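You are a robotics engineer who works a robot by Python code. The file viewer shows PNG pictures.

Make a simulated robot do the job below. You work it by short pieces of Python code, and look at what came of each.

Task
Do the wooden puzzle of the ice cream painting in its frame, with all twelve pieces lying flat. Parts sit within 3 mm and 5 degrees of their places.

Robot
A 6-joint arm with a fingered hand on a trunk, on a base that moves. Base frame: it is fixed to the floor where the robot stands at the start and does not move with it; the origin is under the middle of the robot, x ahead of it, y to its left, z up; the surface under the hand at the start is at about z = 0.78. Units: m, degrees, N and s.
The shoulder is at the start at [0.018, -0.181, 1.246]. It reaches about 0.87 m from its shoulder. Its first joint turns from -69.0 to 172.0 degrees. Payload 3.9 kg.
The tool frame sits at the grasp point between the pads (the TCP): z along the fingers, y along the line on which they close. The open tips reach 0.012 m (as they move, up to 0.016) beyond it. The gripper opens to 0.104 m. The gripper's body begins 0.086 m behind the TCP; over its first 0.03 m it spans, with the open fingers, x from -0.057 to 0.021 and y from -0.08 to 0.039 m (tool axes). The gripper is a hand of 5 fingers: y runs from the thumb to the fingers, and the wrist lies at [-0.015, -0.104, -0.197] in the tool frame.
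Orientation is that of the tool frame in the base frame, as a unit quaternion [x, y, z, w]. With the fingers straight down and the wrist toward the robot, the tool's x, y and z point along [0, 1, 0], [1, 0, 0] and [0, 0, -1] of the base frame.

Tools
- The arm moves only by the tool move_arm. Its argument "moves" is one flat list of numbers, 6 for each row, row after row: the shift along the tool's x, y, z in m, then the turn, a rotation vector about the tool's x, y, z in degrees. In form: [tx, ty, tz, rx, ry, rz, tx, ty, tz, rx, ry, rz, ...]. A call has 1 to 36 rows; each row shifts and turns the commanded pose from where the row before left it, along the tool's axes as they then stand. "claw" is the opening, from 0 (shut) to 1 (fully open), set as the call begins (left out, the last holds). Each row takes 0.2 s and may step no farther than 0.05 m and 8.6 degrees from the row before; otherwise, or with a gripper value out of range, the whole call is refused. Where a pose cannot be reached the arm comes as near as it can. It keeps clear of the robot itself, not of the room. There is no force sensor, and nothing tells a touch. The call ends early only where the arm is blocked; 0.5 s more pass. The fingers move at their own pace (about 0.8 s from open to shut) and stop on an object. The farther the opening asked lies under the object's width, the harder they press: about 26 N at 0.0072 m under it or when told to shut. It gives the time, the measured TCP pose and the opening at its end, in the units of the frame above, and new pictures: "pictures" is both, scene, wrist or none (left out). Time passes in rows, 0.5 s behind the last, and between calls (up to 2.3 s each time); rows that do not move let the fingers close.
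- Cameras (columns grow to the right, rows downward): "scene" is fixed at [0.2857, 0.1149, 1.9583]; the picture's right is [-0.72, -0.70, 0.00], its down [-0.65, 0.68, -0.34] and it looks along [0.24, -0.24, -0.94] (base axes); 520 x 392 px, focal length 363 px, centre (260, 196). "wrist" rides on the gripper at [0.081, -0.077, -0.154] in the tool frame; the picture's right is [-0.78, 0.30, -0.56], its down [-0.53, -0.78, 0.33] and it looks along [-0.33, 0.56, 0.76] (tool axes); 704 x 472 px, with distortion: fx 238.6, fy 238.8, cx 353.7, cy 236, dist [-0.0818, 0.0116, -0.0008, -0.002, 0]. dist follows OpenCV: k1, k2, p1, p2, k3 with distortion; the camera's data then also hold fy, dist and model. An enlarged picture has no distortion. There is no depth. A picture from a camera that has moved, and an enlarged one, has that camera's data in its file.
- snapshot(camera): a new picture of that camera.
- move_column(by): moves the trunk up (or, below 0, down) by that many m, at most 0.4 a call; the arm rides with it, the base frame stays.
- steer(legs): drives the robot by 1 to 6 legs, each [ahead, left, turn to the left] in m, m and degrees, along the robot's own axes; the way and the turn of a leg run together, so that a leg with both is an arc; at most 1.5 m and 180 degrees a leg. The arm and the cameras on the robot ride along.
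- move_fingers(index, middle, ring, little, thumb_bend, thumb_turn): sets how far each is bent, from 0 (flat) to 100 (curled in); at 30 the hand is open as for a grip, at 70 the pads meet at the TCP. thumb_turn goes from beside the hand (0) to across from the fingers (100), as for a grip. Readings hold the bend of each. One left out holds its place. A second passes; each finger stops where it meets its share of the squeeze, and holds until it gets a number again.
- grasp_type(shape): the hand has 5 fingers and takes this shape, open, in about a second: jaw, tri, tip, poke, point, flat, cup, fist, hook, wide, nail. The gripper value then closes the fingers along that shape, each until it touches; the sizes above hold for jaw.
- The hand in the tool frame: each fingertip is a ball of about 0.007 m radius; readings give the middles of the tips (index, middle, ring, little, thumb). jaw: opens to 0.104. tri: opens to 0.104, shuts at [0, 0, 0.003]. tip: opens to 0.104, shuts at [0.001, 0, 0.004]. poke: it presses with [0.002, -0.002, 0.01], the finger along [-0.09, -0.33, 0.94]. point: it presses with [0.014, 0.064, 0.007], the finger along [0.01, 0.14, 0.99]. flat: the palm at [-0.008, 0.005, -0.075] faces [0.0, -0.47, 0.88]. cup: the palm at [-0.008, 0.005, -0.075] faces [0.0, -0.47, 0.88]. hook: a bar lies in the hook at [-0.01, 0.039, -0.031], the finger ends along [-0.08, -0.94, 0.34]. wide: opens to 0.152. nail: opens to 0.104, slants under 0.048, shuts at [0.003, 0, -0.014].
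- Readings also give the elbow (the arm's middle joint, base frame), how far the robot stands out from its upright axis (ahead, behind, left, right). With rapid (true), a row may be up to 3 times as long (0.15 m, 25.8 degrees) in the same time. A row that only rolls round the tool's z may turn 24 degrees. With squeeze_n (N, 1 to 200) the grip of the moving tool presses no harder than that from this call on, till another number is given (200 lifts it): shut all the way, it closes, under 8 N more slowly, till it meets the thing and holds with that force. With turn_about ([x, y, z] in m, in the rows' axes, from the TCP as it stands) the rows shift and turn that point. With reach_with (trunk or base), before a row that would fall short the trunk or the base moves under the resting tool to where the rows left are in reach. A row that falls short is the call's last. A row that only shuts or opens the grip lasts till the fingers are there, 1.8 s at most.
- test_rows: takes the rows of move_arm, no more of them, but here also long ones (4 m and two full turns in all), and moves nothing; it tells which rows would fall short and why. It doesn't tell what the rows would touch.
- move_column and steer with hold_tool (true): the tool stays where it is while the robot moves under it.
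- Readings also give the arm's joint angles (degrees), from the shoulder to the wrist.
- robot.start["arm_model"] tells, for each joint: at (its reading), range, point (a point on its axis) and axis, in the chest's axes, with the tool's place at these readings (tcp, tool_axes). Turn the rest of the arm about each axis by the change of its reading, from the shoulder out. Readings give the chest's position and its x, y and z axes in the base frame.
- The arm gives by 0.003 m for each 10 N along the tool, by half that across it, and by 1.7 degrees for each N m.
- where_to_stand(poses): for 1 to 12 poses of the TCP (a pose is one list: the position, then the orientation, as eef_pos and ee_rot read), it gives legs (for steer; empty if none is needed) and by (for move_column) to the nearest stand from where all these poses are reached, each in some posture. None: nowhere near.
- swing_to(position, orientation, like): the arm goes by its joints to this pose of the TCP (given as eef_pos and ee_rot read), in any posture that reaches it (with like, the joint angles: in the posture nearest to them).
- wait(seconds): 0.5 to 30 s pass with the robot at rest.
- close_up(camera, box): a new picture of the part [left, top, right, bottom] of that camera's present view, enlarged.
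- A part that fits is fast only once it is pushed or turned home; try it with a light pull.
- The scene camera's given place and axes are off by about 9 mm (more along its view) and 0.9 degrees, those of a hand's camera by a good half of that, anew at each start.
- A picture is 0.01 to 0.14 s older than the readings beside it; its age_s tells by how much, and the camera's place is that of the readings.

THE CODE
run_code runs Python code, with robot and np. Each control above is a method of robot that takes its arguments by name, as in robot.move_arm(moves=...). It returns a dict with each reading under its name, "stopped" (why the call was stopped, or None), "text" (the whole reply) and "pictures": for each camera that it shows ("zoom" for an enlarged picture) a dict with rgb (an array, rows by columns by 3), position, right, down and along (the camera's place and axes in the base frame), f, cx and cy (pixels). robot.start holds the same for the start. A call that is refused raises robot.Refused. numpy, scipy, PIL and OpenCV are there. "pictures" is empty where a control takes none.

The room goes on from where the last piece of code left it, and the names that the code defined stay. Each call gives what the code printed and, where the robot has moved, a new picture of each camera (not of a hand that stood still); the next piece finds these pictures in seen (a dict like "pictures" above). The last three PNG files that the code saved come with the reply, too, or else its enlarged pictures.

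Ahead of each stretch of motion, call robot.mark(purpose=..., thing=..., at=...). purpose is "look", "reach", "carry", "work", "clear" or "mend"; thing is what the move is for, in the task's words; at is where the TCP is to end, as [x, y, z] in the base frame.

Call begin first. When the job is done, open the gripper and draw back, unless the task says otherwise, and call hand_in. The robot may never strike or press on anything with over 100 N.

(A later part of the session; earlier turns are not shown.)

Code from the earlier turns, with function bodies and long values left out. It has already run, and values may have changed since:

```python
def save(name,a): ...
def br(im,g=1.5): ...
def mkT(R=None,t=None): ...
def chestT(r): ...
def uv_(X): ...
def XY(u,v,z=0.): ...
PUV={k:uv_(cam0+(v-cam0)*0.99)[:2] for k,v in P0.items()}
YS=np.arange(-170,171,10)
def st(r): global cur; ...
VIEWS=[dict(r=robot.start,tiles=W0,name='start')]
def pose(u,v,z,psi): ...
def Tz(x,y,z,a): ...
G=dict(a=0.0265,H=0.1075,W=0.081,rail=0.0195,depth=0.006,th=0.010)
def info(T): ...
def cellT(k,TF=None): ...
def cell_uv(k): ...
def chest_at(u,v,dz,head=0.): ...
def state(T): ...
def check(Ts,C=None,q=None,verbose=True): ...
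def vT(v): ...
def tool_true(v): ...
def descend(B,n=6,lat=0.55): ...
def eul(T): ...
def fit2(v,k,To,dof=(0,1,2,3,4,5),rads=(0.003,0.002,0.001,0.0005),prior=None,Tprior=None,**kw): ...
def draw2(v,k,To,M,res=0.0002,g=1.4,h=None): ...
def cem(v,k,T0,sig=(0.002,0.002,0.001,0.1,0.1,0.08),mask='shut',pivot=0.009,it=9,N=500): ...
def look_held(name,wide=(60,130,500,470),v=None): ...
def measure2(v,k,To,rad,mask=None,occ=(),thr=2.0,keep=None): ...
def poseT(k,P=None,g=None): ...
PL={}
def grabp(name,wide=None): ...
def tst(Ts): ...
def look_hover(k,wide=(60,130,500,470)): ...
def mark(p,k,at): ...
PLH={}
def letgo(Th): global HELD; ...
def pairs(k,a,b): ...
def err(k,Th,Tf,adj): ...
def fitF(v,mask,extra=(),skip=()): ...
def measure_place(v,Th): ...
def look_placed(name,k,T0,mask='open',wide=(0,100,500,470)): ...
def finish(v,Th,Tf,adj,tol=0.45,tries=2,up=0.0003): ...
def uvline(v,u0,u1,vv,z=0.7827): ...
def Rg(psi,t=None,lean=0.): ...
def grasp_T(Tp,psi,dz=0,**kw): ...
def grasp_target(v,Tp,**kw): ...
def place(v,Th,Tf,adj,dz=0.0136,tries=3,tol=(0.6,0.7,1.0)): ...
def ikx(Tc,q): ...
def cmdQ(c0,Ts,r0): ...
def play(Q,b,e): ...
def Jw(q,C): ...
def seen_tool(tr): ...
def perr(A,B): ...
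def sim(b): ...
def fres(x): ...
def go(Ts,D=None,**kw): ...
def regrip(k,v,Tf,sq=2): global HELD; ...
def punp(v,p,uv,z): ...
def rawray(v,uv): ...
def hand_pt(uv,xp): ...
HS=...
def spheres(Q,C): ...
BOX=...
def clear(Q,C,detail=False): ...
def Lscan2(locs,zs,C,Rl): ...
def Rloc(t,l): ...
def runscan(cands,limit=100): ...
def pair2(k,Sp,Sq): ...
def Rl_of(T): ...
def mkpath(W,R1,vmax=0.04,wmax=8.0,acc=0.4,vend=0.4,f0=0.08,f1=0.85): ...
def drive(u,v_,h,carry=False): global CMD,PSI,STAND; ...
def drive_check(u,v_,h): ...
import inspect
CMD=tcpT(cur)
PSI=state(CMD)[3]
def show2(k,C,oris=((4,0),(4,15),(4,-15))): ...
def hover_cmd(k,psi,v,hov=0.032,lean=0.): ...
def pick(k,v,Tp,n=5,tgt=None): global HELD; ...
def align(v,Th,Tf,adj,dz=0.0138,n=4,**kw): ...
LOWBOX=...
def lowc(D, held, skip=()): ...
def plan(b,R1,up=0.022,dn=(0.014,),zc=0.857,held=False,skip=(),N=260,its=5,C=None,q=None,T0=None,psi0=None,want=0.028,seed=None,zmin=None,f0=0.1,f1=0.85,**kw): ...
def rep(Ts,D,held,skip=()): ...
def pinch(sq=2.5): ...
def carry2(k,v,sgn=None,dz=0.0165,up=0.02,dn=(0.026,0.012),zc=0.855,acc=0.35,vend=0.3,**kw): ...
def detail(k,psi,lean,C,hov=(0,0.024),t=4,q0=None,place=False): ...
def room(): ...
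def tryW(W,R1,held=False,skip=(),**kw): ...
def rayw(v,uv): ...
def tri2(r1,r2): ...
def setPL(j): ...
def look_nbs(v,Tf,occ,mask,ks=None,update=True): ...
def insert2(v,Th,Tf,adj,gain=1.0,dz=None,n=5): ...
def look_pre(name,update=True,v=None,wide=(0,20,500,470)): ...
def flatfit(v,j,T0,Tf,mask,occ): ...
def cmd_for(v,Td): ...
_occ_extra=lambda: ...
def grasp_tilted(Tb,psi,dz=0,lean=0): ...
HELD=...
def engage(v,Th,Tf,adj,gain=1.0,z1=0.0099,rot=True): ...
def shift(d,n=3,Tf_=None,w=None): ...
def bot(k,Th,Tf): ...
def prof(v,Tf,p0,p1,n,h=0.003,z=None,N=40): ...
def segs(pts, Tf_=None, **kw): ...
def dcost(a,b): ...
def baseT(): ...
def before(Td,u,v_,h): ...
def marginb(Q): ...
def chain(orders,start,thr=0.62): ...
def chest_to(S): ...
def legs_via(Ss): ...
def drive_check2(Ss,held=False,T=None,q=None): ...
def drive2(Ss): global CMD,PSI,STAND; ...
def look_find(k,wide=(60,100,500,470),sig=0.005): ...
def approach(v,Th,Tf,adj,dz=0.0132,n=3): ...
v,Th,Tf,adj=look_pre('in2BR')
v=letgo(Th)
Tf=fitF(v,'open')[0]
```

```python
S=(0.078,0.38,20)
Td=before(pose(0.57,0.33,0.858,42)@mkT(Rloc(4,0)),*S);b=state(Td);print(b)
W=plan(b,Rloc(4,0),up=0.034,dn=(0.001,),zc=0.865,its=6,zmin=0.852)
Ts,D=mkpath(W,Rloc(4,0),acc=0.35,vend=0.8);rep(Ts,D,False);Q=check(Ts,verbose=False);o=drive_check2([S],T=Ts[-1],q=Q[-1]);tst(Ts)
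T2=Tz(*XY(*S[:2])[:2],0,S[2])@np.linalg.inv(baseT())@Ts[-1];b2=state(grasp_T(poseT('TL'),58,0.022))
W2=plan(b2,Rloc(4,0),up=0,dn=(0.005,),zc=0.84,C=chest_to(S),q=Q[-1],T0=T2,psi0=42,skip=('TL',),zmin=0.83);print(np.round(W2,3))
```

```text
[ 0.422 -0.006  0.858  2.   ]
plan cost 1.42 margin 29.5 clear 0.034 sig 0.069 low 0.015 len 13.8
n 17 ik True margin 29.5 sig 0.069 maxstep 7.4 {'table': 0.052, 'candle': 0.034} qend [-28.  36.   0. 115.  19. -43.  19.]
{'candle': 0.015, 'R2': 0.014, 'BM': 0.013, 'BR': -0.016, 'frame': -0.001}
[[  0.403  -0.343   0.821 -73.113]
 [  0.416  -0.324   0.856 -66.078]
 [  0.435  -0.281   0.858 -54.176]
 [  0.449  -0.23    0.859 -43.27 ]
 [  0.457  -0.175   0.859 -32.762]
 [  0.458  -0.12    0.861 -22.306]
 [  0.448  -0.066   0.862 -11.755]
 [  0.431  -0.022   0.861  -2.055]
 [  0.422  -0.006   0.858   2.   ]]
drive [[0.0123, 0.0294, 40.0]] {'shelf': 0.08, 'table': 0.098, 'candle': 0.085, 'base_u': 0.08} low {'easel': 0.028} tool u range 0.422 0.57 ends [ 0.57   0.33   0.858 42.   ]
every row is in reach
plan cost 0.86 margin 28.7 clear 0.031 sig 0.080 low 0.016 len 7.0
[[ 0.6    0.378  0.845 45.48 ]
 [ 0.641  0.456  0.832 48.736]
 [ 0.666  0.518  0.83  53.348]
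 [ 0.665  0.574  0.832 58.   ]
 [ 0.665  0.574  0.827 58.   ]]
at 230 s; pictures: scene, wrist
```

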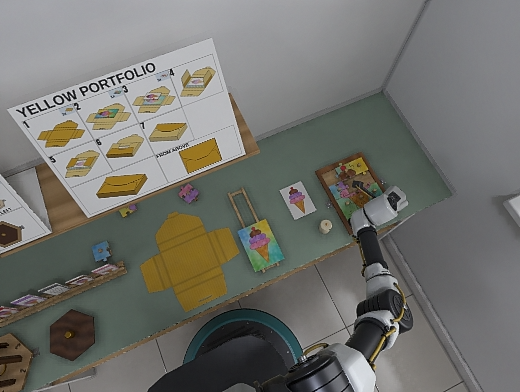

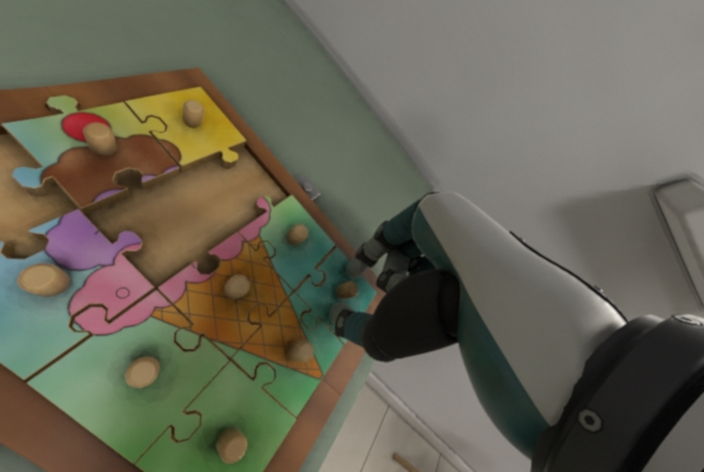

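```python
for i in (2,3,4):W[i][2]+=0.012
Ts,D=mkpath(W,Rloc(4,0),acc=0.35,vend=0.8);check(Ts)
if tst(Ts):
    mark('reach','TL',grasp_T(poseT('TL'),58)[:3,3]);go(Ts,D);drive2([S])
    v=grabp('preTLview',(230,20,460,250))
    for k in ('TL','R1'):
        T0=cem(v,k,poseT(k),sig=(0.003,0.003,0.0002,0.002,0.002,0.03),mask='open',it=7)
        T,M,r_,sd=fit2(v,k,Tz(T0[0,3],T0[1,3],G['zp'],eul(T0)[2]),dof=(0,1,5),mask='open',rads=(0.0015,0.001));print(k,info(T),info(poseT(k)),len(r_),np.median(np.abs(r_)))
    save('a.png',br(robot.close_up(camera='wrist',box=[180,20,460,250])['pictures']['zoom']['rgb'],1.5))
```

```text
n 17 ik True margin 29.5 sig 0.069 maxstep 7.4 {'table': 0.052, 'candle': 0.046} qend [-28.  36.   0. 115.  19. -43.  19.]
every row is in reach
t 234.4 uvz [ 0.42  -0.008  0.86 ] psi 2.10 tilt 3.94 w 0.0207 q [-28.8, 37.5, 0.0, 115.1, 19.1, -42.6, 20.6] chest [0.1702, 0.305, 1.3474] stopped None
   meas-cmd (tool) mm [-2.145 -1.369 -1.599] deg [ 0.056  0.006 -0.102]
t 236.6 uvz [0.573 0.328 0.858] psi 42.03 tilt 3.81 w 0.0207 q [-28.5, 37.2, 0.0, 115.0, 19.2, -42.9, 20.3] chest [0.1865, 0.3143, 1.3478] stopped None
[0.2127, 0.3293, 19.7] u,v [0.081 0.384]
   meas-cmd [-2.79  -1.936 -0.135] [ 0.187  0.139 -0.325]
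TL [664.7  572.1  791.5   -1.25] [664.1  573.   791.5   -1.31] 148 0.06564421380672592
R1 [ 775.2   450.1   791.5  -170.23] [ 774.8   450.4   791.5  -170.11] 143 0.06609162597182028
at 237 s; pictures: scene, wrist, a.png
```

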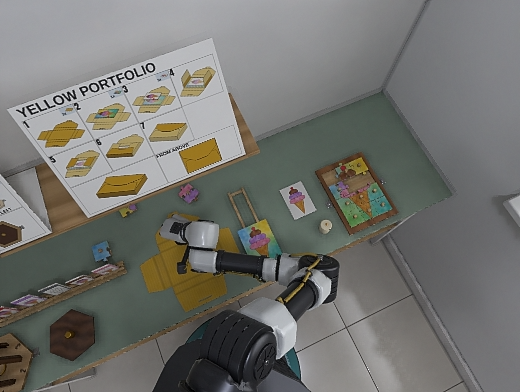

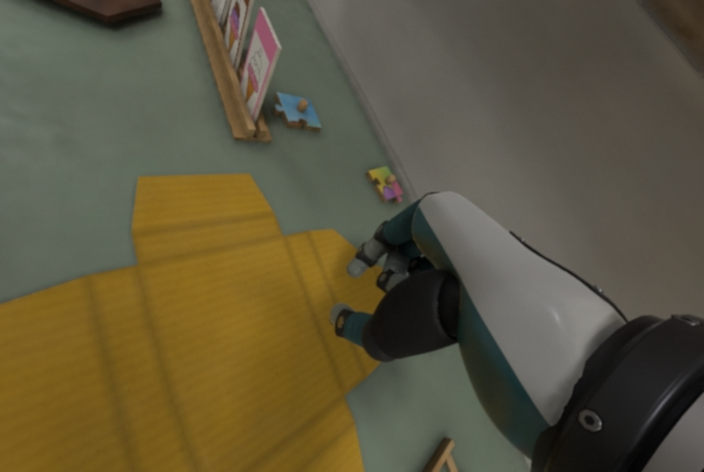

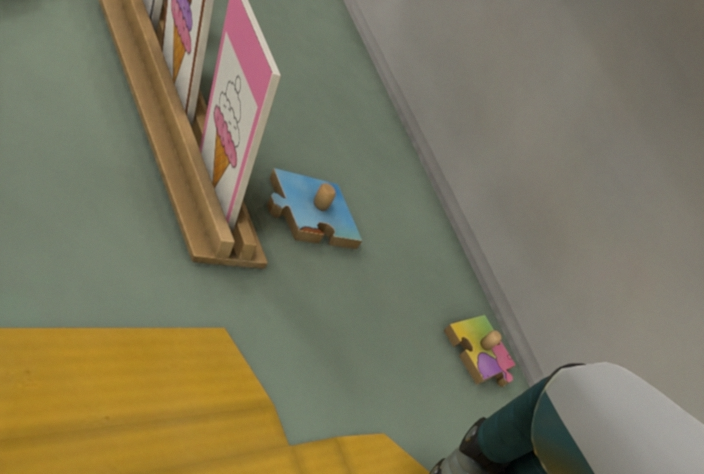

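```python
for px in ((281,45),(263,7),(256,121),(271,141)):
    o,d=rawray(v,px);print(px,[uv_(o+d*(z-o[2])/d[2]).round(3).tolist() for z in (0.783,0.80,0.86,0.867,0.875)])
B,b=hover_cmd('TL',58,v,hov=0.022);a=state(CMD)
W=[(0.61,0.38,0.846,46),(0.66,0.455,0.832,51),(0.668,0.53,0.832,56),b+[0,-0.004,0.005,0],b]
Ts,D,Q=tryW(W,Rloc(4,0),acc=0.35,vend=0.35);cl=clear(Q,chestT(cur),True);print({k:x.round(3) for k,x in cl.items() if x.min()<0.04});print(D.round(3));tst(Ts)
```

```text
(281, 45) [[0.694, 0.726, 0.783], [0.676, 0.695, 0.8], [0.613, 0.587, 0.86], [0.605, 0.575, 0.867], [0.597, 0.56, 0.875]]
(263, 7) [[0.694, 0.824, 0.783], [0.676, 0.785, 0.8], [0.612, 0.65, 0.86], [0.605, 0.635, 0.867], [0.596, 0.617, 0.875]]
(256, 121) [[0.598, 0.551, 0.783], [0.588, 0.534, 0.8], [0.55, 0.475, 0.86], [0.546, 0.468, 0.867], [0.541, 0.46, 0.875]]
(271, 141) [[0.608, 0.522, 0.783], [0.596, 0.508, 0.8], [0.557, 0.456, 0.86], [0.552, 0.45, 0.867], [0.547, 0.443, 0.875]]
n 12 ik True margin 28.6 sig 0.077 maxstep 7.9 {'shelf': 0.032, 'cards': 0.031} qend [ 21.   6.   0.  71.  21. -54. -24.]
    {'TL': 0.008}
{'shelf': array([0.077, 0.071, 0.06 , 0.048, 0.04 , 0.036, 0.036, 0.035, 0.033, 0.032, 0.032, 0.034, 0.036]), 'cards': array([0.159, 0.151, 0.131, 0.107, 0.087, 0.071, 0.062, 0.053, 0.04 , 0.033, 0.031, 0.031, 0.031])}
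[[ 0.579  0.337  0.856 42.717]
 [ 0.593  0.357  0.852 44.198]
 [ 0.613  0.385  0.846 46.266]
 [ 0.632  0.416  0.84  48.368]
 [ 0.648  0.447  0.836 50.469]
 [ 0.659  0.477  0.833 52.442]
 [ 0.664  0.504  0.832 54.187]
 [ 0.666  0.527  0.832 55.615]
 [ 0.665  0.545  0.832 56.695]
 [ 0.665  0.56   0.831 57.45 ]
 [ 0.664  0.569  0.83  57.887]
 [ 0.664  0.574  0.827 58.   ]]
every row is in reach
at 237 s; pictures: scene, wrist
```

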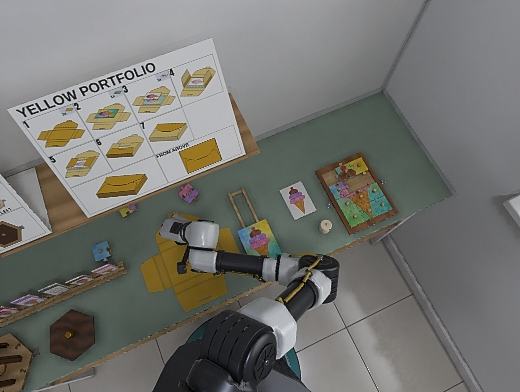

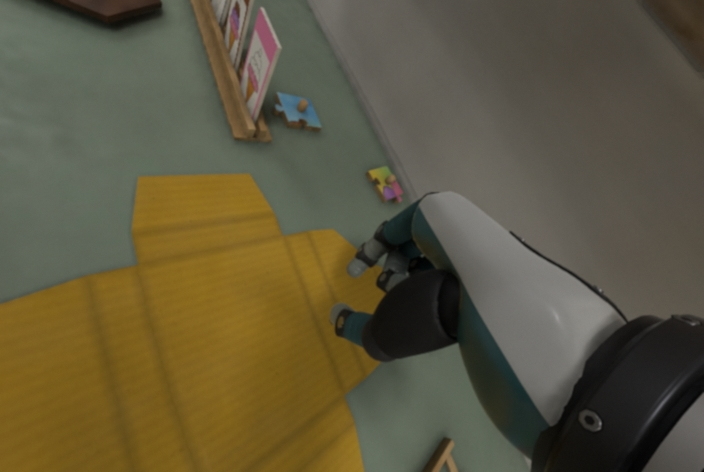

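```python
print(np.round(HS,3))
BOX['cards']=([0.570,0.528,0.7],[0.588,1.2,0.892]);LOWBOX['cards']=([0.56,0.515],[0.61,1.2],0.892)
for psi in (50,58,64,70):detail('TL',psi,0,chestT(cur),hov=(0,0.022),q0=Q[-1])
for psi in (50,58):detail('TL',psi,8,chestT(cur),hov=(0,0.022),q0=Q[-1])
```

```text
[[ 0.002  0.032 -0.012  0.009]
 [ 0.003  0.041 -0.035  0.011]
 [ 0.003  0.04  -0.06   0.013]
 [ 0.008  0.025 -0.075  0.02 ]
 [-0.02   0.025 -0.075  0.02 ]
 [-0.042  0.02  -0.075  0.018]
 [-0.01   0.012 -0.04   0.012]
 [-0.028  0.012 -0.048  0.012]
 [-0.045  0.008 -0.055  0.012]
 [ 0.    -0.029 -0.018  0.01 ]
 [ 0.    -0.034 -0.045  0.016]
 [ 0.    -0.03  -0.075  0.022]
 [-0.017 -0.02  -0.1    0.042]
 [-0.015 -0.045 -0.12   0.042]
 [-0.015 -0.075 -0.158  0.04 ]
 [ 0.088 -0.085 -0.165  0.025]
 [ 0.055 -0.082 -0.165  0.015]]
TL 50 0 ok m26 s0.080 {'cards': 0.012} | ok m27 s0.086 {'cards': 0.023} [ 20.   4.   0.  71.  12. -51. -13.]
TL 58 0 ok m28 s0.080 {'cards': 0.018} | ok m29 s0.086 {'shelf': 0.036, 'cards': 0.027} [ 21.   6.   0.  71.  21. -53. -24.]
TL 64 0 ok m30 s0.079 {'cards': 0.023} | ok m30 s0.085 {'shelf': 0.027, 'cards': 0.03} [ 22.   7.   0.  69.  27. -56. -32.]
TL 70 0 ok m31 s0.076 {'shelf': 0.035, 'cards': 0.028} | ok m31 s0.083 {'shelf': 0.016, 'cards': 0.034} [ 24.   8.   0.  67.  32. -58. -39.]
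TL 50 8 ok m30 s0.077 {'cards': 0.024} | ok m30 s0.083 {'shelf': 0.035, 'cards': 0.032} [ 21.   7.   0.  70.  24. -53. -15.]
TL 58 8 ok m32 s0.073 {'shelf': 0.039, 'cards': 0.032} | ok m32 s0.080 {'shelf': 0.02, 'cards': 0.036} [ 23.   9.   0.  67.  32. -56. -25.]
at 237 s; pictures: none, as the robot has not moved
```

```python
B,b=hover_cmd('TL',63,v,hov=0.022)
W=[(0.61,0.38,0.846,47),(0.66,0.455,0.831,54),(0.668,0.53,0.831,60),b+[0,-0.004,0.004,0],b]
Ts,D,Q=tryW(W,Rloc(4,0),acc=0.35,vend=0.35)
if tst(Ts) and clear(Q,chestT(cur)).min()>0.02:
    go(Ts,D);v,Tp,M=look_hover('TL');save('a.png',draw2(v,'TL',Tp,M))
```

```text
n 12 ik True margin 29.0 sig 0.077 maxstep 8.7 {'shelf': 0.027, 'cards': 0.029} qend [ 22.   7.   0.  70.  26. -55. -30.]
    {'TL': 0.008}
every row is in reach
t 240.2 uvz [0.663 0.573 0.829] psi 62.79 tilt 3.66 w 0.0207 q [21.5, 6.6, 0.0, 71.6, 24.8, -56.4, -29.4] chest [0.1876, 0.3153, 1.3477] stopped None
   meas-cmd (tool) mm [ 0.517 -0.518 -1.92 ] deg [0.345 0.24  0.213]
piece [664.2  572.4  791.9   -1.17] map [664.1  573.   791.5   -1.31] 113 0.025 in tool [-1.594 -2.613 37.04 ]
at 240 s; pictures: scene, wrist, a.png
```

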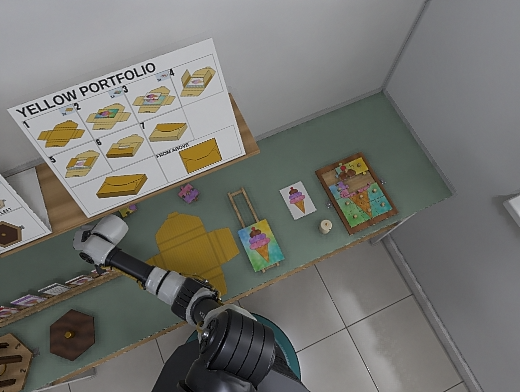

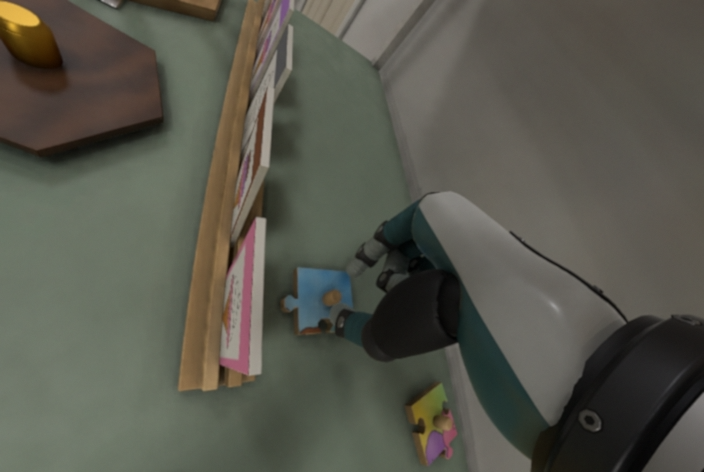

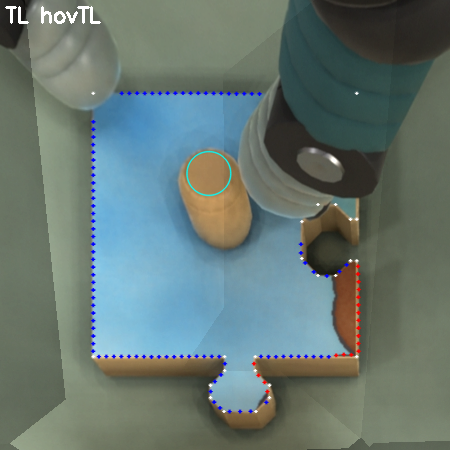

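```python
vp=[x for x in VIEWS if x['name']=='preTLview'][-1]
cs=[tri2(rawray(vp,a_),rawray(v,b_)) for a_,b_ in (((281,45),(261,372)),((263,7),(266,219)))];print([uv_(c).round(3) for c in cs])
B=grasp_target(v,Tp);Q=check(descend(B,4,0.55));Sp,rr=spheres(Q[-1:],chestT(cur));L=np.linspace(cs[0],cs[1],20)
dmin=(np.linalg.norm(Sp[0][:,None]-L[None],axis=2).min(1)-rr).min();print('hand to card top edge',dmin)
if dmin>0.014:
    v,Th,M=pick('TL',v,Tp,n=4);save('a.png',draw2(v,'TL',Th,M));save('b.png',v['tiles'][0]['rgb'])
```

```text
[array([0.581, 0.534, 0.89 ]), array([0.583, 0.587, 0.888])]
n 4 ik True margin 29.6 sig 0.079 maxstep 2.2 {'shelf': 0.027, 'table': 0.044, 'cards': 0.023} qend [ 23.   7.   0.  64.  27. -51. -33.]
hand to card top edge 0.03912240445102481
t 241.4 uvz [0.667 0.572 0.804] psi 62.94 tilt 4.21 w 0.0207 q [22.7, 6.7, 0.0, 65.4, 26.9, -51.6, -32.4] chest [0.1877, 0.3153, 1.3477] stopped None
   meas-cmd (tool) mm [-1.36  -0.786 -0.491] deg [-0.001  0.169  0.058]
at: knob in tool [ 1.342 -1.479  3.116] [np.int64(81), np.int64(81)] 0.019
t 241.9 uvz [0.665 0.574 0.805] psi 62.94 tilt 4.21 w 0.0207 q [22.4, 6.6, 0.0, 65.8, 26.8, -51.7, -32.3] chest [0.1877, 0.3153, 1.3477] stopped None
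   meas-cmd (tool) mm [ 0.19   0.148 -1.327] deg [-0.001  0.169  0.058]
at: knob in tool [ 0.459 -1.016  3.068] [np.int64(81), np.int64(80)] 0.03
t 243.3 uvz [0.665 0.574 0.805] psi 62.94 tilt 4.21 w 0.0088 q [22.4, 6.6, 0.0, 65.7, 26.8, -51.7, -32.3] chest [0.1877, 0.3152, 1.3477] stopped None
[67.0, 96.0, 97.0, 99.0, 65.0, 100.0] [  2.1   8.    4.5   0.1 -13.6   3. ]
held [663.9  570.5  793.6   -1.71] tilt [1.922 0.349] 99 0.025 sd [0.141 0.065 0.224 0.262 0.135 0.114] 
 slip [-0.617 -1.091  1.643] [ 1.972  0.324 -0.542] in tool [ 0.525 -2.855 10.809] axis [-1.044  2.669]
at 243 s; pictures: scene, wrist, a.png, b.png
```

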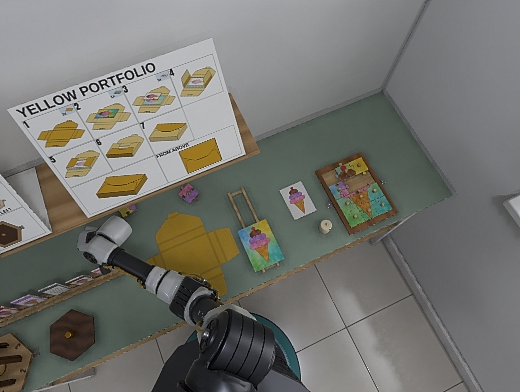

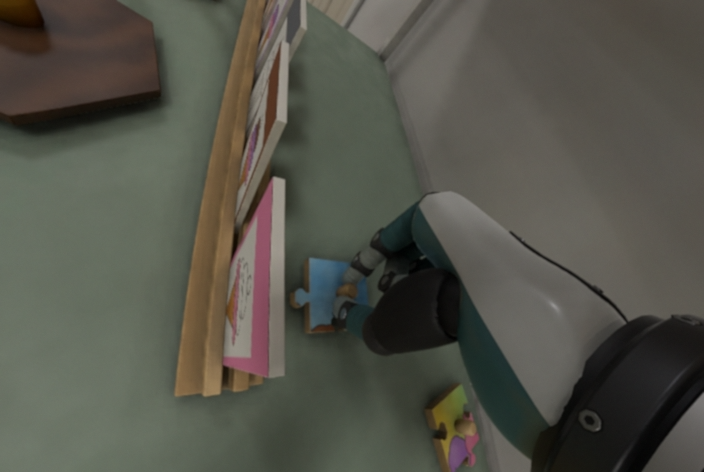

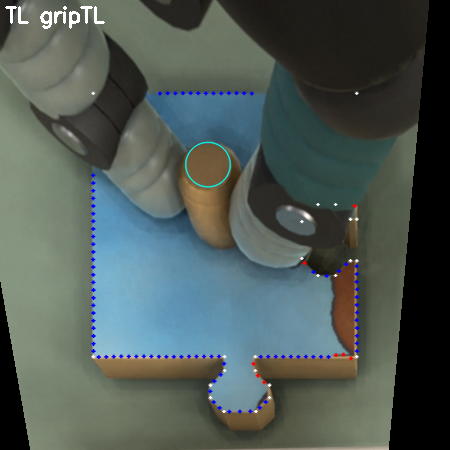

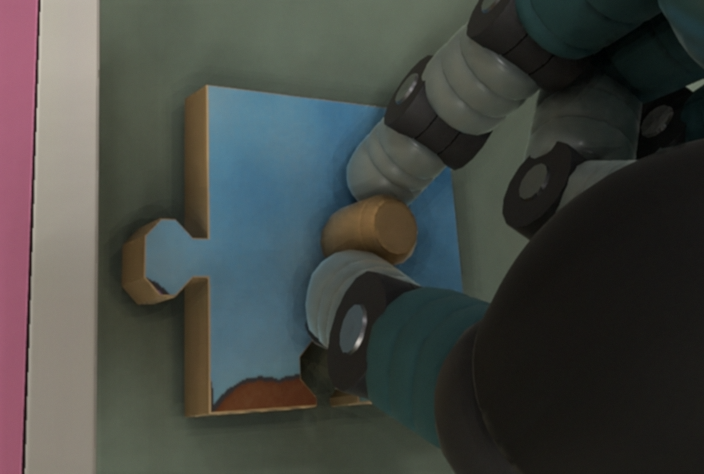

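```python
res=[]
for v_ in (0.0,0.04,0.08,0.12,0.16):
    for h in (-6,0,6,12,18,24):
        for dz in (0.1,0.06,0.03):
            C=chest_at(0.085,v_,dz,h);row=[]
            sT=Lscan2([cell_uv('TL')],[(0.81,0.857)],C,Rloc(3,0))[0];sT=np.interp(63,YS,sT)
            best=(-1,)
            for o in ((4,0),(4,-12),(4,12)):
                s=Lscan2([PUV['M1'],cell_uv('M1')],[(0.804,0.828),(0.81,0.857)],C,Rloc(*o));p_=pairs('M1',s[0],s[1])
                if p_[0]-0.05*(o[1]!=0)>best[0]:best=(p_[0]-0.05*(o[1]!=0),p_[1],o[1])
            res.append((round(min(sT,best[0]),2),round(sT,2),best,(v_,h,dz)))
res.sort(key=lambda x:-x[0]);[print(x) for x in res[:12]];print();res.sort(key=lambda x:-x[2][0]);[print(x) for x in res[:8]]
```

```text
(0.39, np.float64(0.69), (0.39, (-10, 142), 0), (0.12, 6, 0.1))
(0.24, np.float64(0.64), (0.24, (-20, 132), 12), (0.08, 6, 0.1))
(0.03, np.float64(0.75), (0.03, (60, -147), 0), (0.16, 6, 0.1))
(-0.1, np.float64(0.66), (-0.1, (-30, 122), 0), (0.16, 0, 0.06))
(-0.25, np.float64(0.62), (-0.25, (-10, 142), 0), (0.12, 0, 0.06))
(-0.27, np.float64(0.98), (-0.27, (70, -137), -12), (0.16, 0, 0.1))
(-0.47, np.float64(0.66), (-0.47, (0, 152), 0), (0.08, 0, 0.06))
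(-0.49, np.float64(1.1), (-0.49, (10, 162), 0), (0.12, 0, 0.1))
(np.float64(-0.56), np.float64(-0.56), (-0.16, (-40, 112), 0), (0.16, 0, 0.03))
(np.float64(-0.59), np.float64(-0.59), (-0.46, (-10, 142), 0), (0.12, 0, 0.03))
(-0.62, np.float64(1.06), (-0.62, (80, -127), -12), (0.16, -6, 0.06))
(np.float64(-0.63), np.float64(-0.63), (0.03, (0, 152), 0), (0.04, 6, 0.06))

(np.float64(-0.85), np.float64(-0.85), (0.86, (0, 152), 0), (0.08, 12, 0.1))
(np.float64(-1.0), np.float64(-1.0), (0.84, (0, 152), 12), (0.04, 18, 0.1))
(np.float64(-1.0), np.float64(-1.0), (0.7999999999999999, (0, 152), 12), (0.08, 18, 0.1))
(np.float64(-1.0), np.float64(-1.0), (0.74, (10, 162), 12), (0.0, 24, 0.1))
(np.float64(-1.0), np.float64(-1.0), (0.73, (10, 162), 12), (0.12, 18, 0.1))
(np.float64(-1.0), np.float64(-1.0), (0.72, (10, 162), 0), (0.04, 12, 0.06))
(np.float64(-1.0), np.float64(-1.0), (0.72, (-20, 132), 12), (0.08, 12, 0.06))
(np.float64(-1.0), np.float64(-1.0), (0.66, (10, 162), 0), (0.12, 12, 0.06))
at 243 s; pictures: none, as the robot has not moved
```

```python
S=(0.08,0.13,-3);a=state(CMD);a[3]=PSI
W=[a+[0,0,0.014,0],a+[0.002,-0.006,0.024,0],(0.668,0.50,0.828,63),(0.64,0.42,0.832,64),(0.56,0.36,0.85,70),(0.54,0.32,0.872,74)]
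Ts,D,Q=tryW(W,Rl_of(CMD),held=True,acc=0.35,vend=0.8);cl=clear(Q,chestT(cur),True);print({k:x.round(3) for k,x in cl.items() if x.min()<0.04});print(D.round(3))
o=drive_check2([S],True,T=Ts[-1],q=Q[-1]);tst(Ts)
for psi in (58,63,68):detail('TL',psi,0,chest_to(S),hov=(0,0.045),q0=Q[-1],place=True,t=2.7)
```

```text
n 11 ik True margin 26.5 sig 0.047 maxstep 8.2 {'shelf': 0.027, 'table': 0.046, 'cards': 0.022} qend [-37.  59.   0. 118.  58. -29. -16.]
    {'cards': 0.015}
{'shelf': array([0.046, 0.037, 0.028, 0.027, 0.031, 0.034, 0.038, 0.041, 0.046, 0.048, 0.049, 0.049]), 'cards': array([0.022, 0.028, 0.033, 0.048, 0.051, 0.062, 0.076, 0.093, 0.117, 0.139, 0.155, 0.163])}
[[ 0.666  0.572  0.815 63.   ]
 [ 0.667  0.551  0.826 63.001]
 [ 0.666  0.514  0.828 63.078]
 [ 0.658  0.477  0.829 63.37 ]
 [ 0.643  0.443  0.832 64.188]
 [ 0.62   0.413  0.837 65.642]
 [ 0.595  0.388  0.843 67.56 ]
 [ 0.57   0.363  0.852 69.817]
 [ 0.553  0.341  0.861 71.88 ]
 [ 0.544  0.327  0.868 73.325]
 [ 0.54   0.32   0.872 74.   ]]
drive [[-0.1256, -0.2223, -22.7]] {'shelf': 0.049, 'brk': 0.074, 'candle': 0.05, 'base_u': 0.093} low {'candle': 0.016, 'easel': 0.03} tool u range 0.479 0.542 ends [ 0.479 -0.106  0.872 51.3  ]
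every row is in reach
TL 58 0 ok m59 s0.055 {} | ok m55 s0.055 {} [-11.  60.   0.  80. 100. -52. -67.]
TL 63 0 ok m54 s0.053 {} | ok m57 s0.054 {} [ -8.  59.   0.  77. 100. -58. -72.]
TL 68 0 ok m48 s0.050 {} | ok m51 s0.053 {} [ -4.  57.   0.  74.  99. -64. -77.]
at 243 s; pictures: scene, wrist
```

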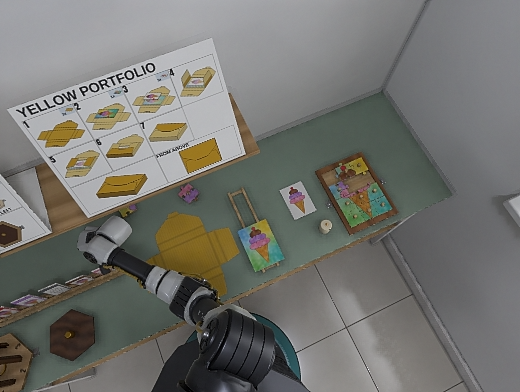

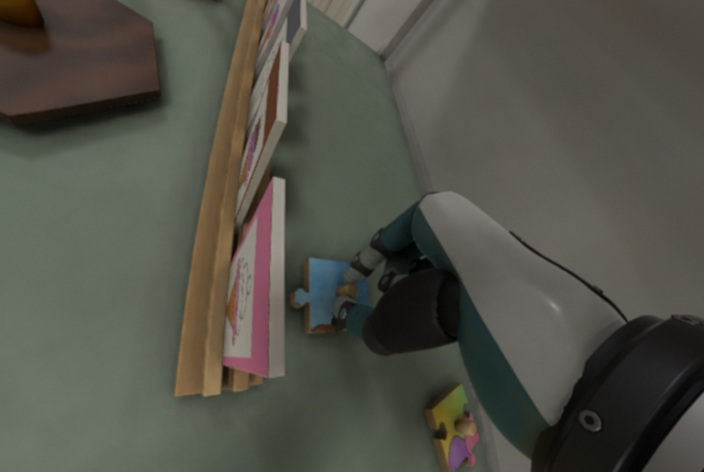

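```python
W=[a+[0,0,0.014,0],a+[0.002,-0.006,0.024,0],(0.668,0.50,0.828,63),(0.645,0.43,0.831,64),(0.57,0.385,0.848,68),(0.548,0.365,0.87,72)]
Ts,D,Q=tryW(W,Rl_of(CMD),held=True,acc=0.35,vend=0.8);o=drive_check2([S],True,T=Ts[-1],q=Q[-1])
if tst(Ts) and clear(Q,chestT(cur)).min()>0.02 and min(o['shelf'],o['brk'])>0.03:
    mark('carry','TL',cellT('TL')[:3,3]+[0,0,0.0145]);go(Ts,D);drive2([S])
    v,Th,M=look_held('drvTL',wide=None);HELD['Tc']=np.linalg.inv(vT(v))@Th;HELD['T']=np.linalg.inv(tool_true(v))@Th;save('a.png',draw2(v,'TL',Th,M))
    Ts,D,B=carry2('TL',v,up=0,zc=0.862,zmin=0.84,dz=0.0185,dn=(0.03,0.014));print(D[-5:].round(4));tst(Ts)
```

```text
n 10 ik True margin 27.5 sig 0.065 maxstep 7.5 {'shelf': 0.027, 'table': 0.046, 'cards': 0.022} qend [-24.  44.   0. 116.  51. -46. -19.]
    {'cards': 0.015}
drive [[-0.1256, -0.2223, -22.7]] {'shelf': 0.048, 'brk': 0.073, 'candle': 0.061, 'base_u': 0.093} low {'easel': 0.028} tool u range 0.504 0.553 ends [ 0.504 -0.068  0.87  49.3  ]
every row is in reach
t 246.6 uvz [0.549 0.365 0.869] psi 72.05 tilt 4.17 w 0.0078 q [-24.3, 43.6, 0.0, 117.1, 50.7, -46.6, -17.8] chest [0.1868, 0.3143, 1.3471] stopped None
   meas-cmd (tool) mm [-0.742 -0.192  0.789] deg [ 0.045  0.312 -0.053]
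t 249.3 uvz [ 0.508 -0.063  0.871] psi 49.36 tilt 4.20 w 0.0078 q [-24.3, 43.2, 0.0, 117.3, 49.9, -46.6, -17.8] chest [0.0943, 0.0915, 1.3472] stopped None
[0.124, 0.0907, -2.9] u,v [0.083 0.129]
   meas-cmd [ 2.784  3.447 -0.651] [ 0.023 -0.257  0.041]
held [506.1  -65.4  860.3  -17.75] tilt [1.31  1.289] 93 0.041 sd [0.152 0.072 0.236 0.279 0.137 0.128] 
 slip [-0.245 -0.755  0.649] [-0.413  1.261 -2.678] in tool [ 0.413 -3.611 10.126] axis [-2.049  3.533]
plan cost 0.81 margin 29.5 clear 0.063 sig 0.054 low 0.015 len 5.7
n 11 ik True margin 26.7 sig 0.054 maxstep 11.1 {} qend [ -4.  53.   0.  70.  97. -60. -82.]
{'TM': 0.01, 'L1': 0.008, 'frame': 0.001}
[[ 0.514 -0.072  0.868 50.398]
 [ 0.544 -0.119  0.859 55.777]
 [ 0.566 -0.172  0.858 60.775]
 [ 0.569 -0.215  0.854 64.386]
 [ 0.567 -0.236  0.837 66.135]
 [ 0.567 -0.236  0.823 66.178]]
[[ 0.569 -0.215  0.854 64.386]
 [ 0.567 -0.23   0.849 65.65 ]
 [ 0.567 -0.236  0.837 66.135]
 [ 0.567 -0.236  0.828 66.177]
 [ 0.567 -0.236  0.823 66.178]]
every row is in reach
at 249 s; pictures: scene, wrist, a.png
```

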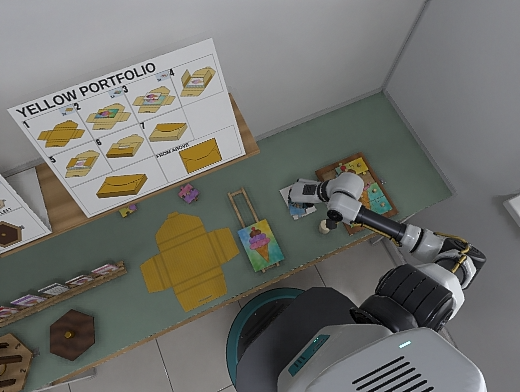

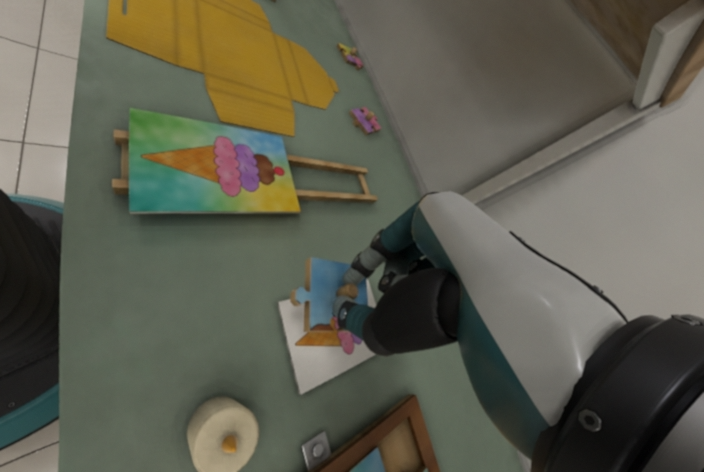

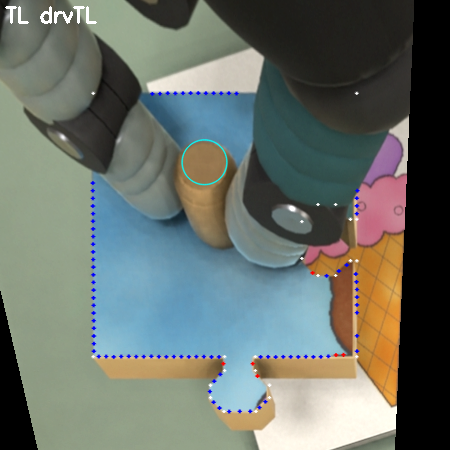

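```python
im=draw2(v,'TL',Th,M,0.00009,g=1.3);save('a.png',im)
vh=[x for x in VIEWS if x['name']=='gripTL'][-1];save('b.png',br(vh['tiles'][0]['rgb'],1.5));save('c.png',br(v['tiles'][0]['rgb'],1.3))
```

```text
at 249 s; pictures: a.png, b.png, c.png
```

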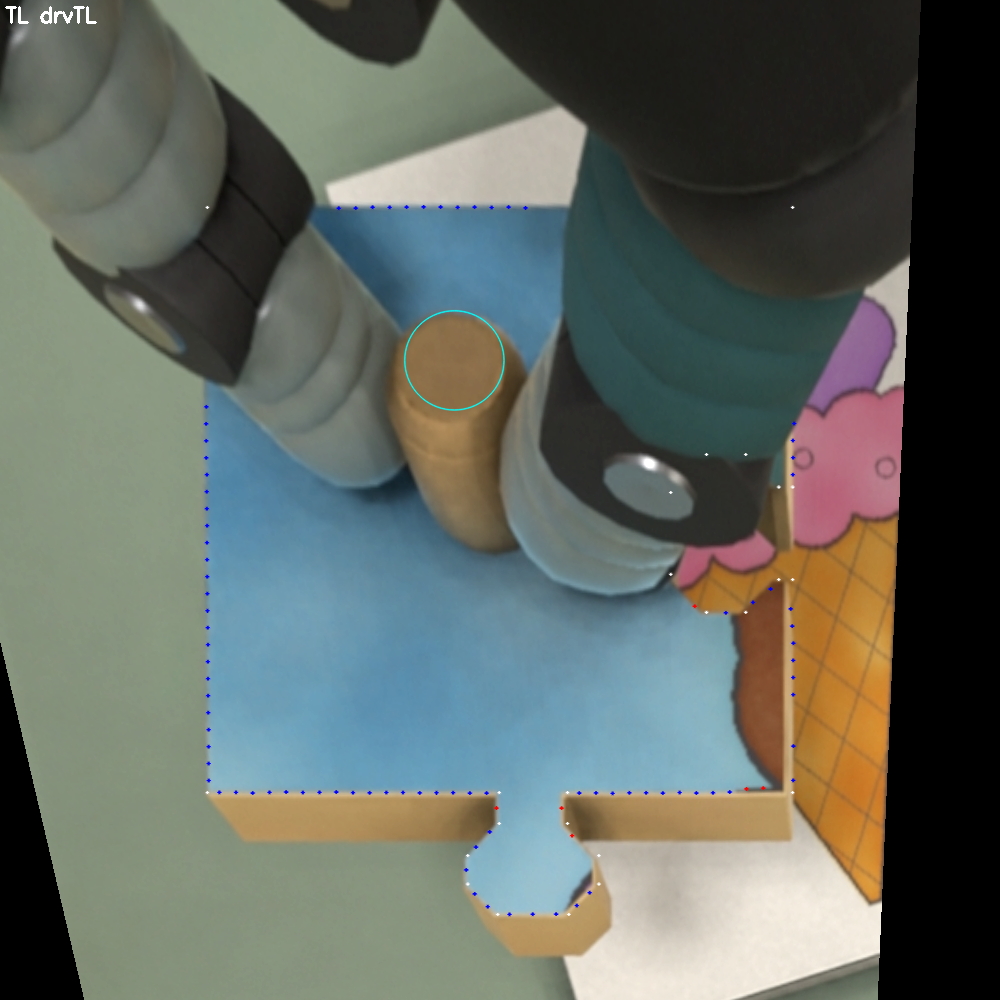

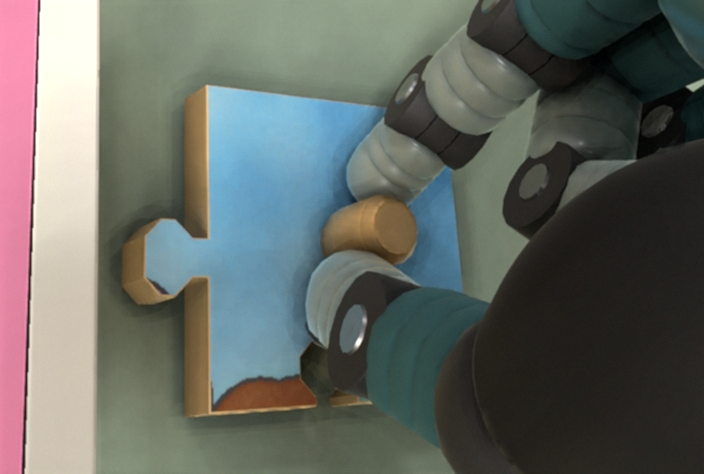

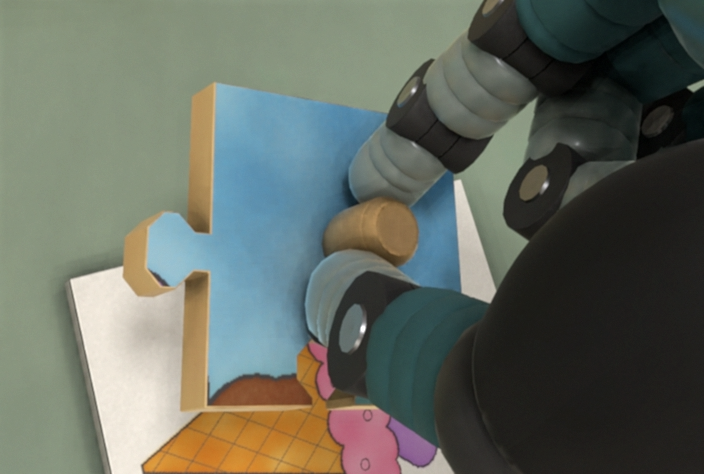

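```python
src=inspect.getsource(measure2).replace("(vis*th>0.0008)[:,None]","(vis*th>WTH)[:,None]");WTH=0.00005
import linecache
def redef(src,name):
    fn='<redef %s %d>'%(name,len(linecache.cache));linecache.cache[fn]=(len(src),None,src.splitlines(True),fn);exec(compile(src,fn,'exec'),globals())
redef(src,'measure2')
for vv in (vh,v):
    T0=vT(vv)@HELD['Tc'] if vv is v else Tz(*Tp[:3,3],eul(Tp)[2])
    for dzz in (0,0.002):
        c=vT(vv)[:3,3];T1=T0.copy();dd=T0[:3,3]-c;T1[:3,3]+=dd/np.linalg.norm(dd)*dzz
        T,M,r_,sd=fit2(vv,'TL',T1,mask='shut',prior=np.array([0.004,0.004,0.004,0.2,0.2,0.2]),rads=(0.0015,0.001,0.0007,0.0005));X=np.linalg.inv(tool_true(vv))@T
        print(vv['name'],info(T),eul(T)[:2],len(r_),np.median(np.abs(r_)).round(3),'in tool',X[:3,3]*1000,np.degrees(X[:2,2]),sd)
save('a.png',draw2(v,'TL',T,M,0.00009,g=1.3))
```

```text
gripTL [664.6  571.   792.6   -1.82] [ 1.794 -0.209] 100 0.018 in tool [ 0.139 -2.276 11.85 ] [-0.482  2.545] [0.129 0.059 0.21  0.261 0.133 0.11 ]
gripTL [664.6  571.   792.6   -1.83] [ 1.827 -0.222] 100 0.02 in tool [ 0.132 -2.273 11.869] [-0.484  2.509] [0.129 0.059 0.21  0.261 0.133 0.11 ]
drvTL [507.7  -64.9  858.2  -17.81] [1.207 0.118] 100 0.025 in tool [-0.424 -2.367 12.333] [-0.927  3.178] [0.133 0.066 0.215 0.257 0.131 0.11 ]
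drvTL [507.7  -64.9  858.1  -17.81] [1.214 0.114] 100 0.025 in tool [-0.428 -2.364 12.343] [-0.927  3.17 ] [0.133 0.065 0.215 0.257 0.131 0.11 ]
at 249 s; pictures: a.png
```

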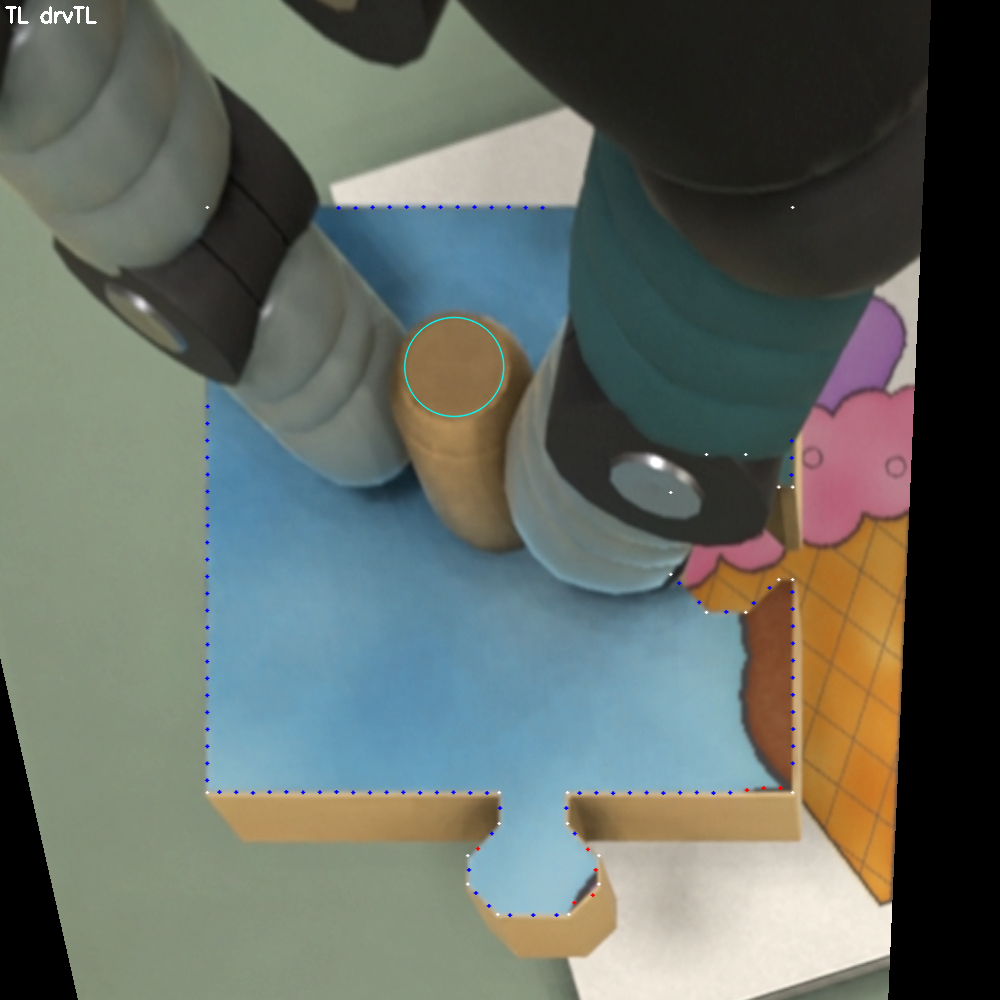

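```python
Th=T;HELD['Tc']=np.linalg.inv(vT(v))@Th;HELD['T']=np.linalg.inv(tool_true(v))@Th
Ts,D,B=carry2('TL',v,up=0,zc=0.862,zmin=0.84,dz=0.0185,dn=(0.03,0.014))
if tst(Ts):
    go(Ts,D);v,Th,Tf,adj=look_pre('preTL',wide=(60,100,560,470));print(err('TL',Th,Tf,adj));bot('TL',Th,Tf)
```

```text
plan cost 0.80 margin 29.6 clear 0.065 sig 0.054 low 0.014 len 5.7
n 11 ik True margin 26.7 sig 0.054 maxstep 10.8 {} qend [ -3.  53.   0.  70.  97. -62. -81.]
{'TM': 0.009, 'L1': 0.007, 'frame': 0.003}
[[ 0.514 -0.072  0.867 50.264]
 [ 0.545 -0.118  0.855 55.216]
 [ 0.56  -0.17   0.853 61.23 ]
 [ 0.563 -0.213  0.853 64.661]
 [ 0.565 -0.237  0.839 66.109]
 [ 0.565 -0.237  0.825 66.148]]
every row is in reach
t 252.5 uvz [ 0.565 -0.239  0.827] psi 66.32 tilt 3.42 w 0.0078 q [-5.1, 54.4, 0.0, 72.4, 97.5, -60.3, -79.3] chest [0.0942, 0.0886, 1.348] stopped None
   meas-cmd (tool) mm [-0.266 -1.321 -1.736] deg [-0.099 -0.075 -0.169]
held [ 564.6 -239.8  814.6   -1.2] tilt [-0.034 -0.222] 101 0.02 sd [0.13  0.063 0.213 0.259 0.131 0.107] 
 slip [-0.109 -0.054  0.118] [-0.058 -0.144 -0.105] in tool [-0.35  -2.448 12.218] axis [-0.772  3.169]
   F scores [5484, 4758, 4390, 3034, 2717] frame [ 485.   -291.5   794.1    -1.06] [ 0.06  -0.034] 107 0.016 sd [0.68  0.332 0.744]
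PIECE in cell: mm [-1.989 -0.672 20.402] deg [-0.095 -0.189 -0.142]
   TR [-0.42 -1.24  0.15] 90 0.062;   L1* [-0.05  0.25  0.58] 153 0.12;   L2 [-1.11  0.12  0.27] 163 0.138;   R2 [-0.3  -0.54  0.19] 52 0.035;   BL [-0.98 -0.07  0.03] 77 0.053;   TM* [-0.64 -0.34 -0.38] 150 0.11;   M2 [-0.4  -0.55  0.09] 169 0.152;
aim [ 0.212  0.193 -0.257] gaps there {'F': 0.89, 'L1': 0.56, 'TM': 0.71} now {'F': 1.84, 'L1': -1.46, 'TM': -0.63}
(array([-2.184, -0.874,  0.114]), array([-0.095, -0.189]), np.float64(20.401742977164574))
>> bottom [-1.96 -0.69 11.6 ] eul [-0.09 -0.19 -0.14] tool [-2.52  0.39 28.96]
at 253 s; pictures: scene, wrist, a.png
```

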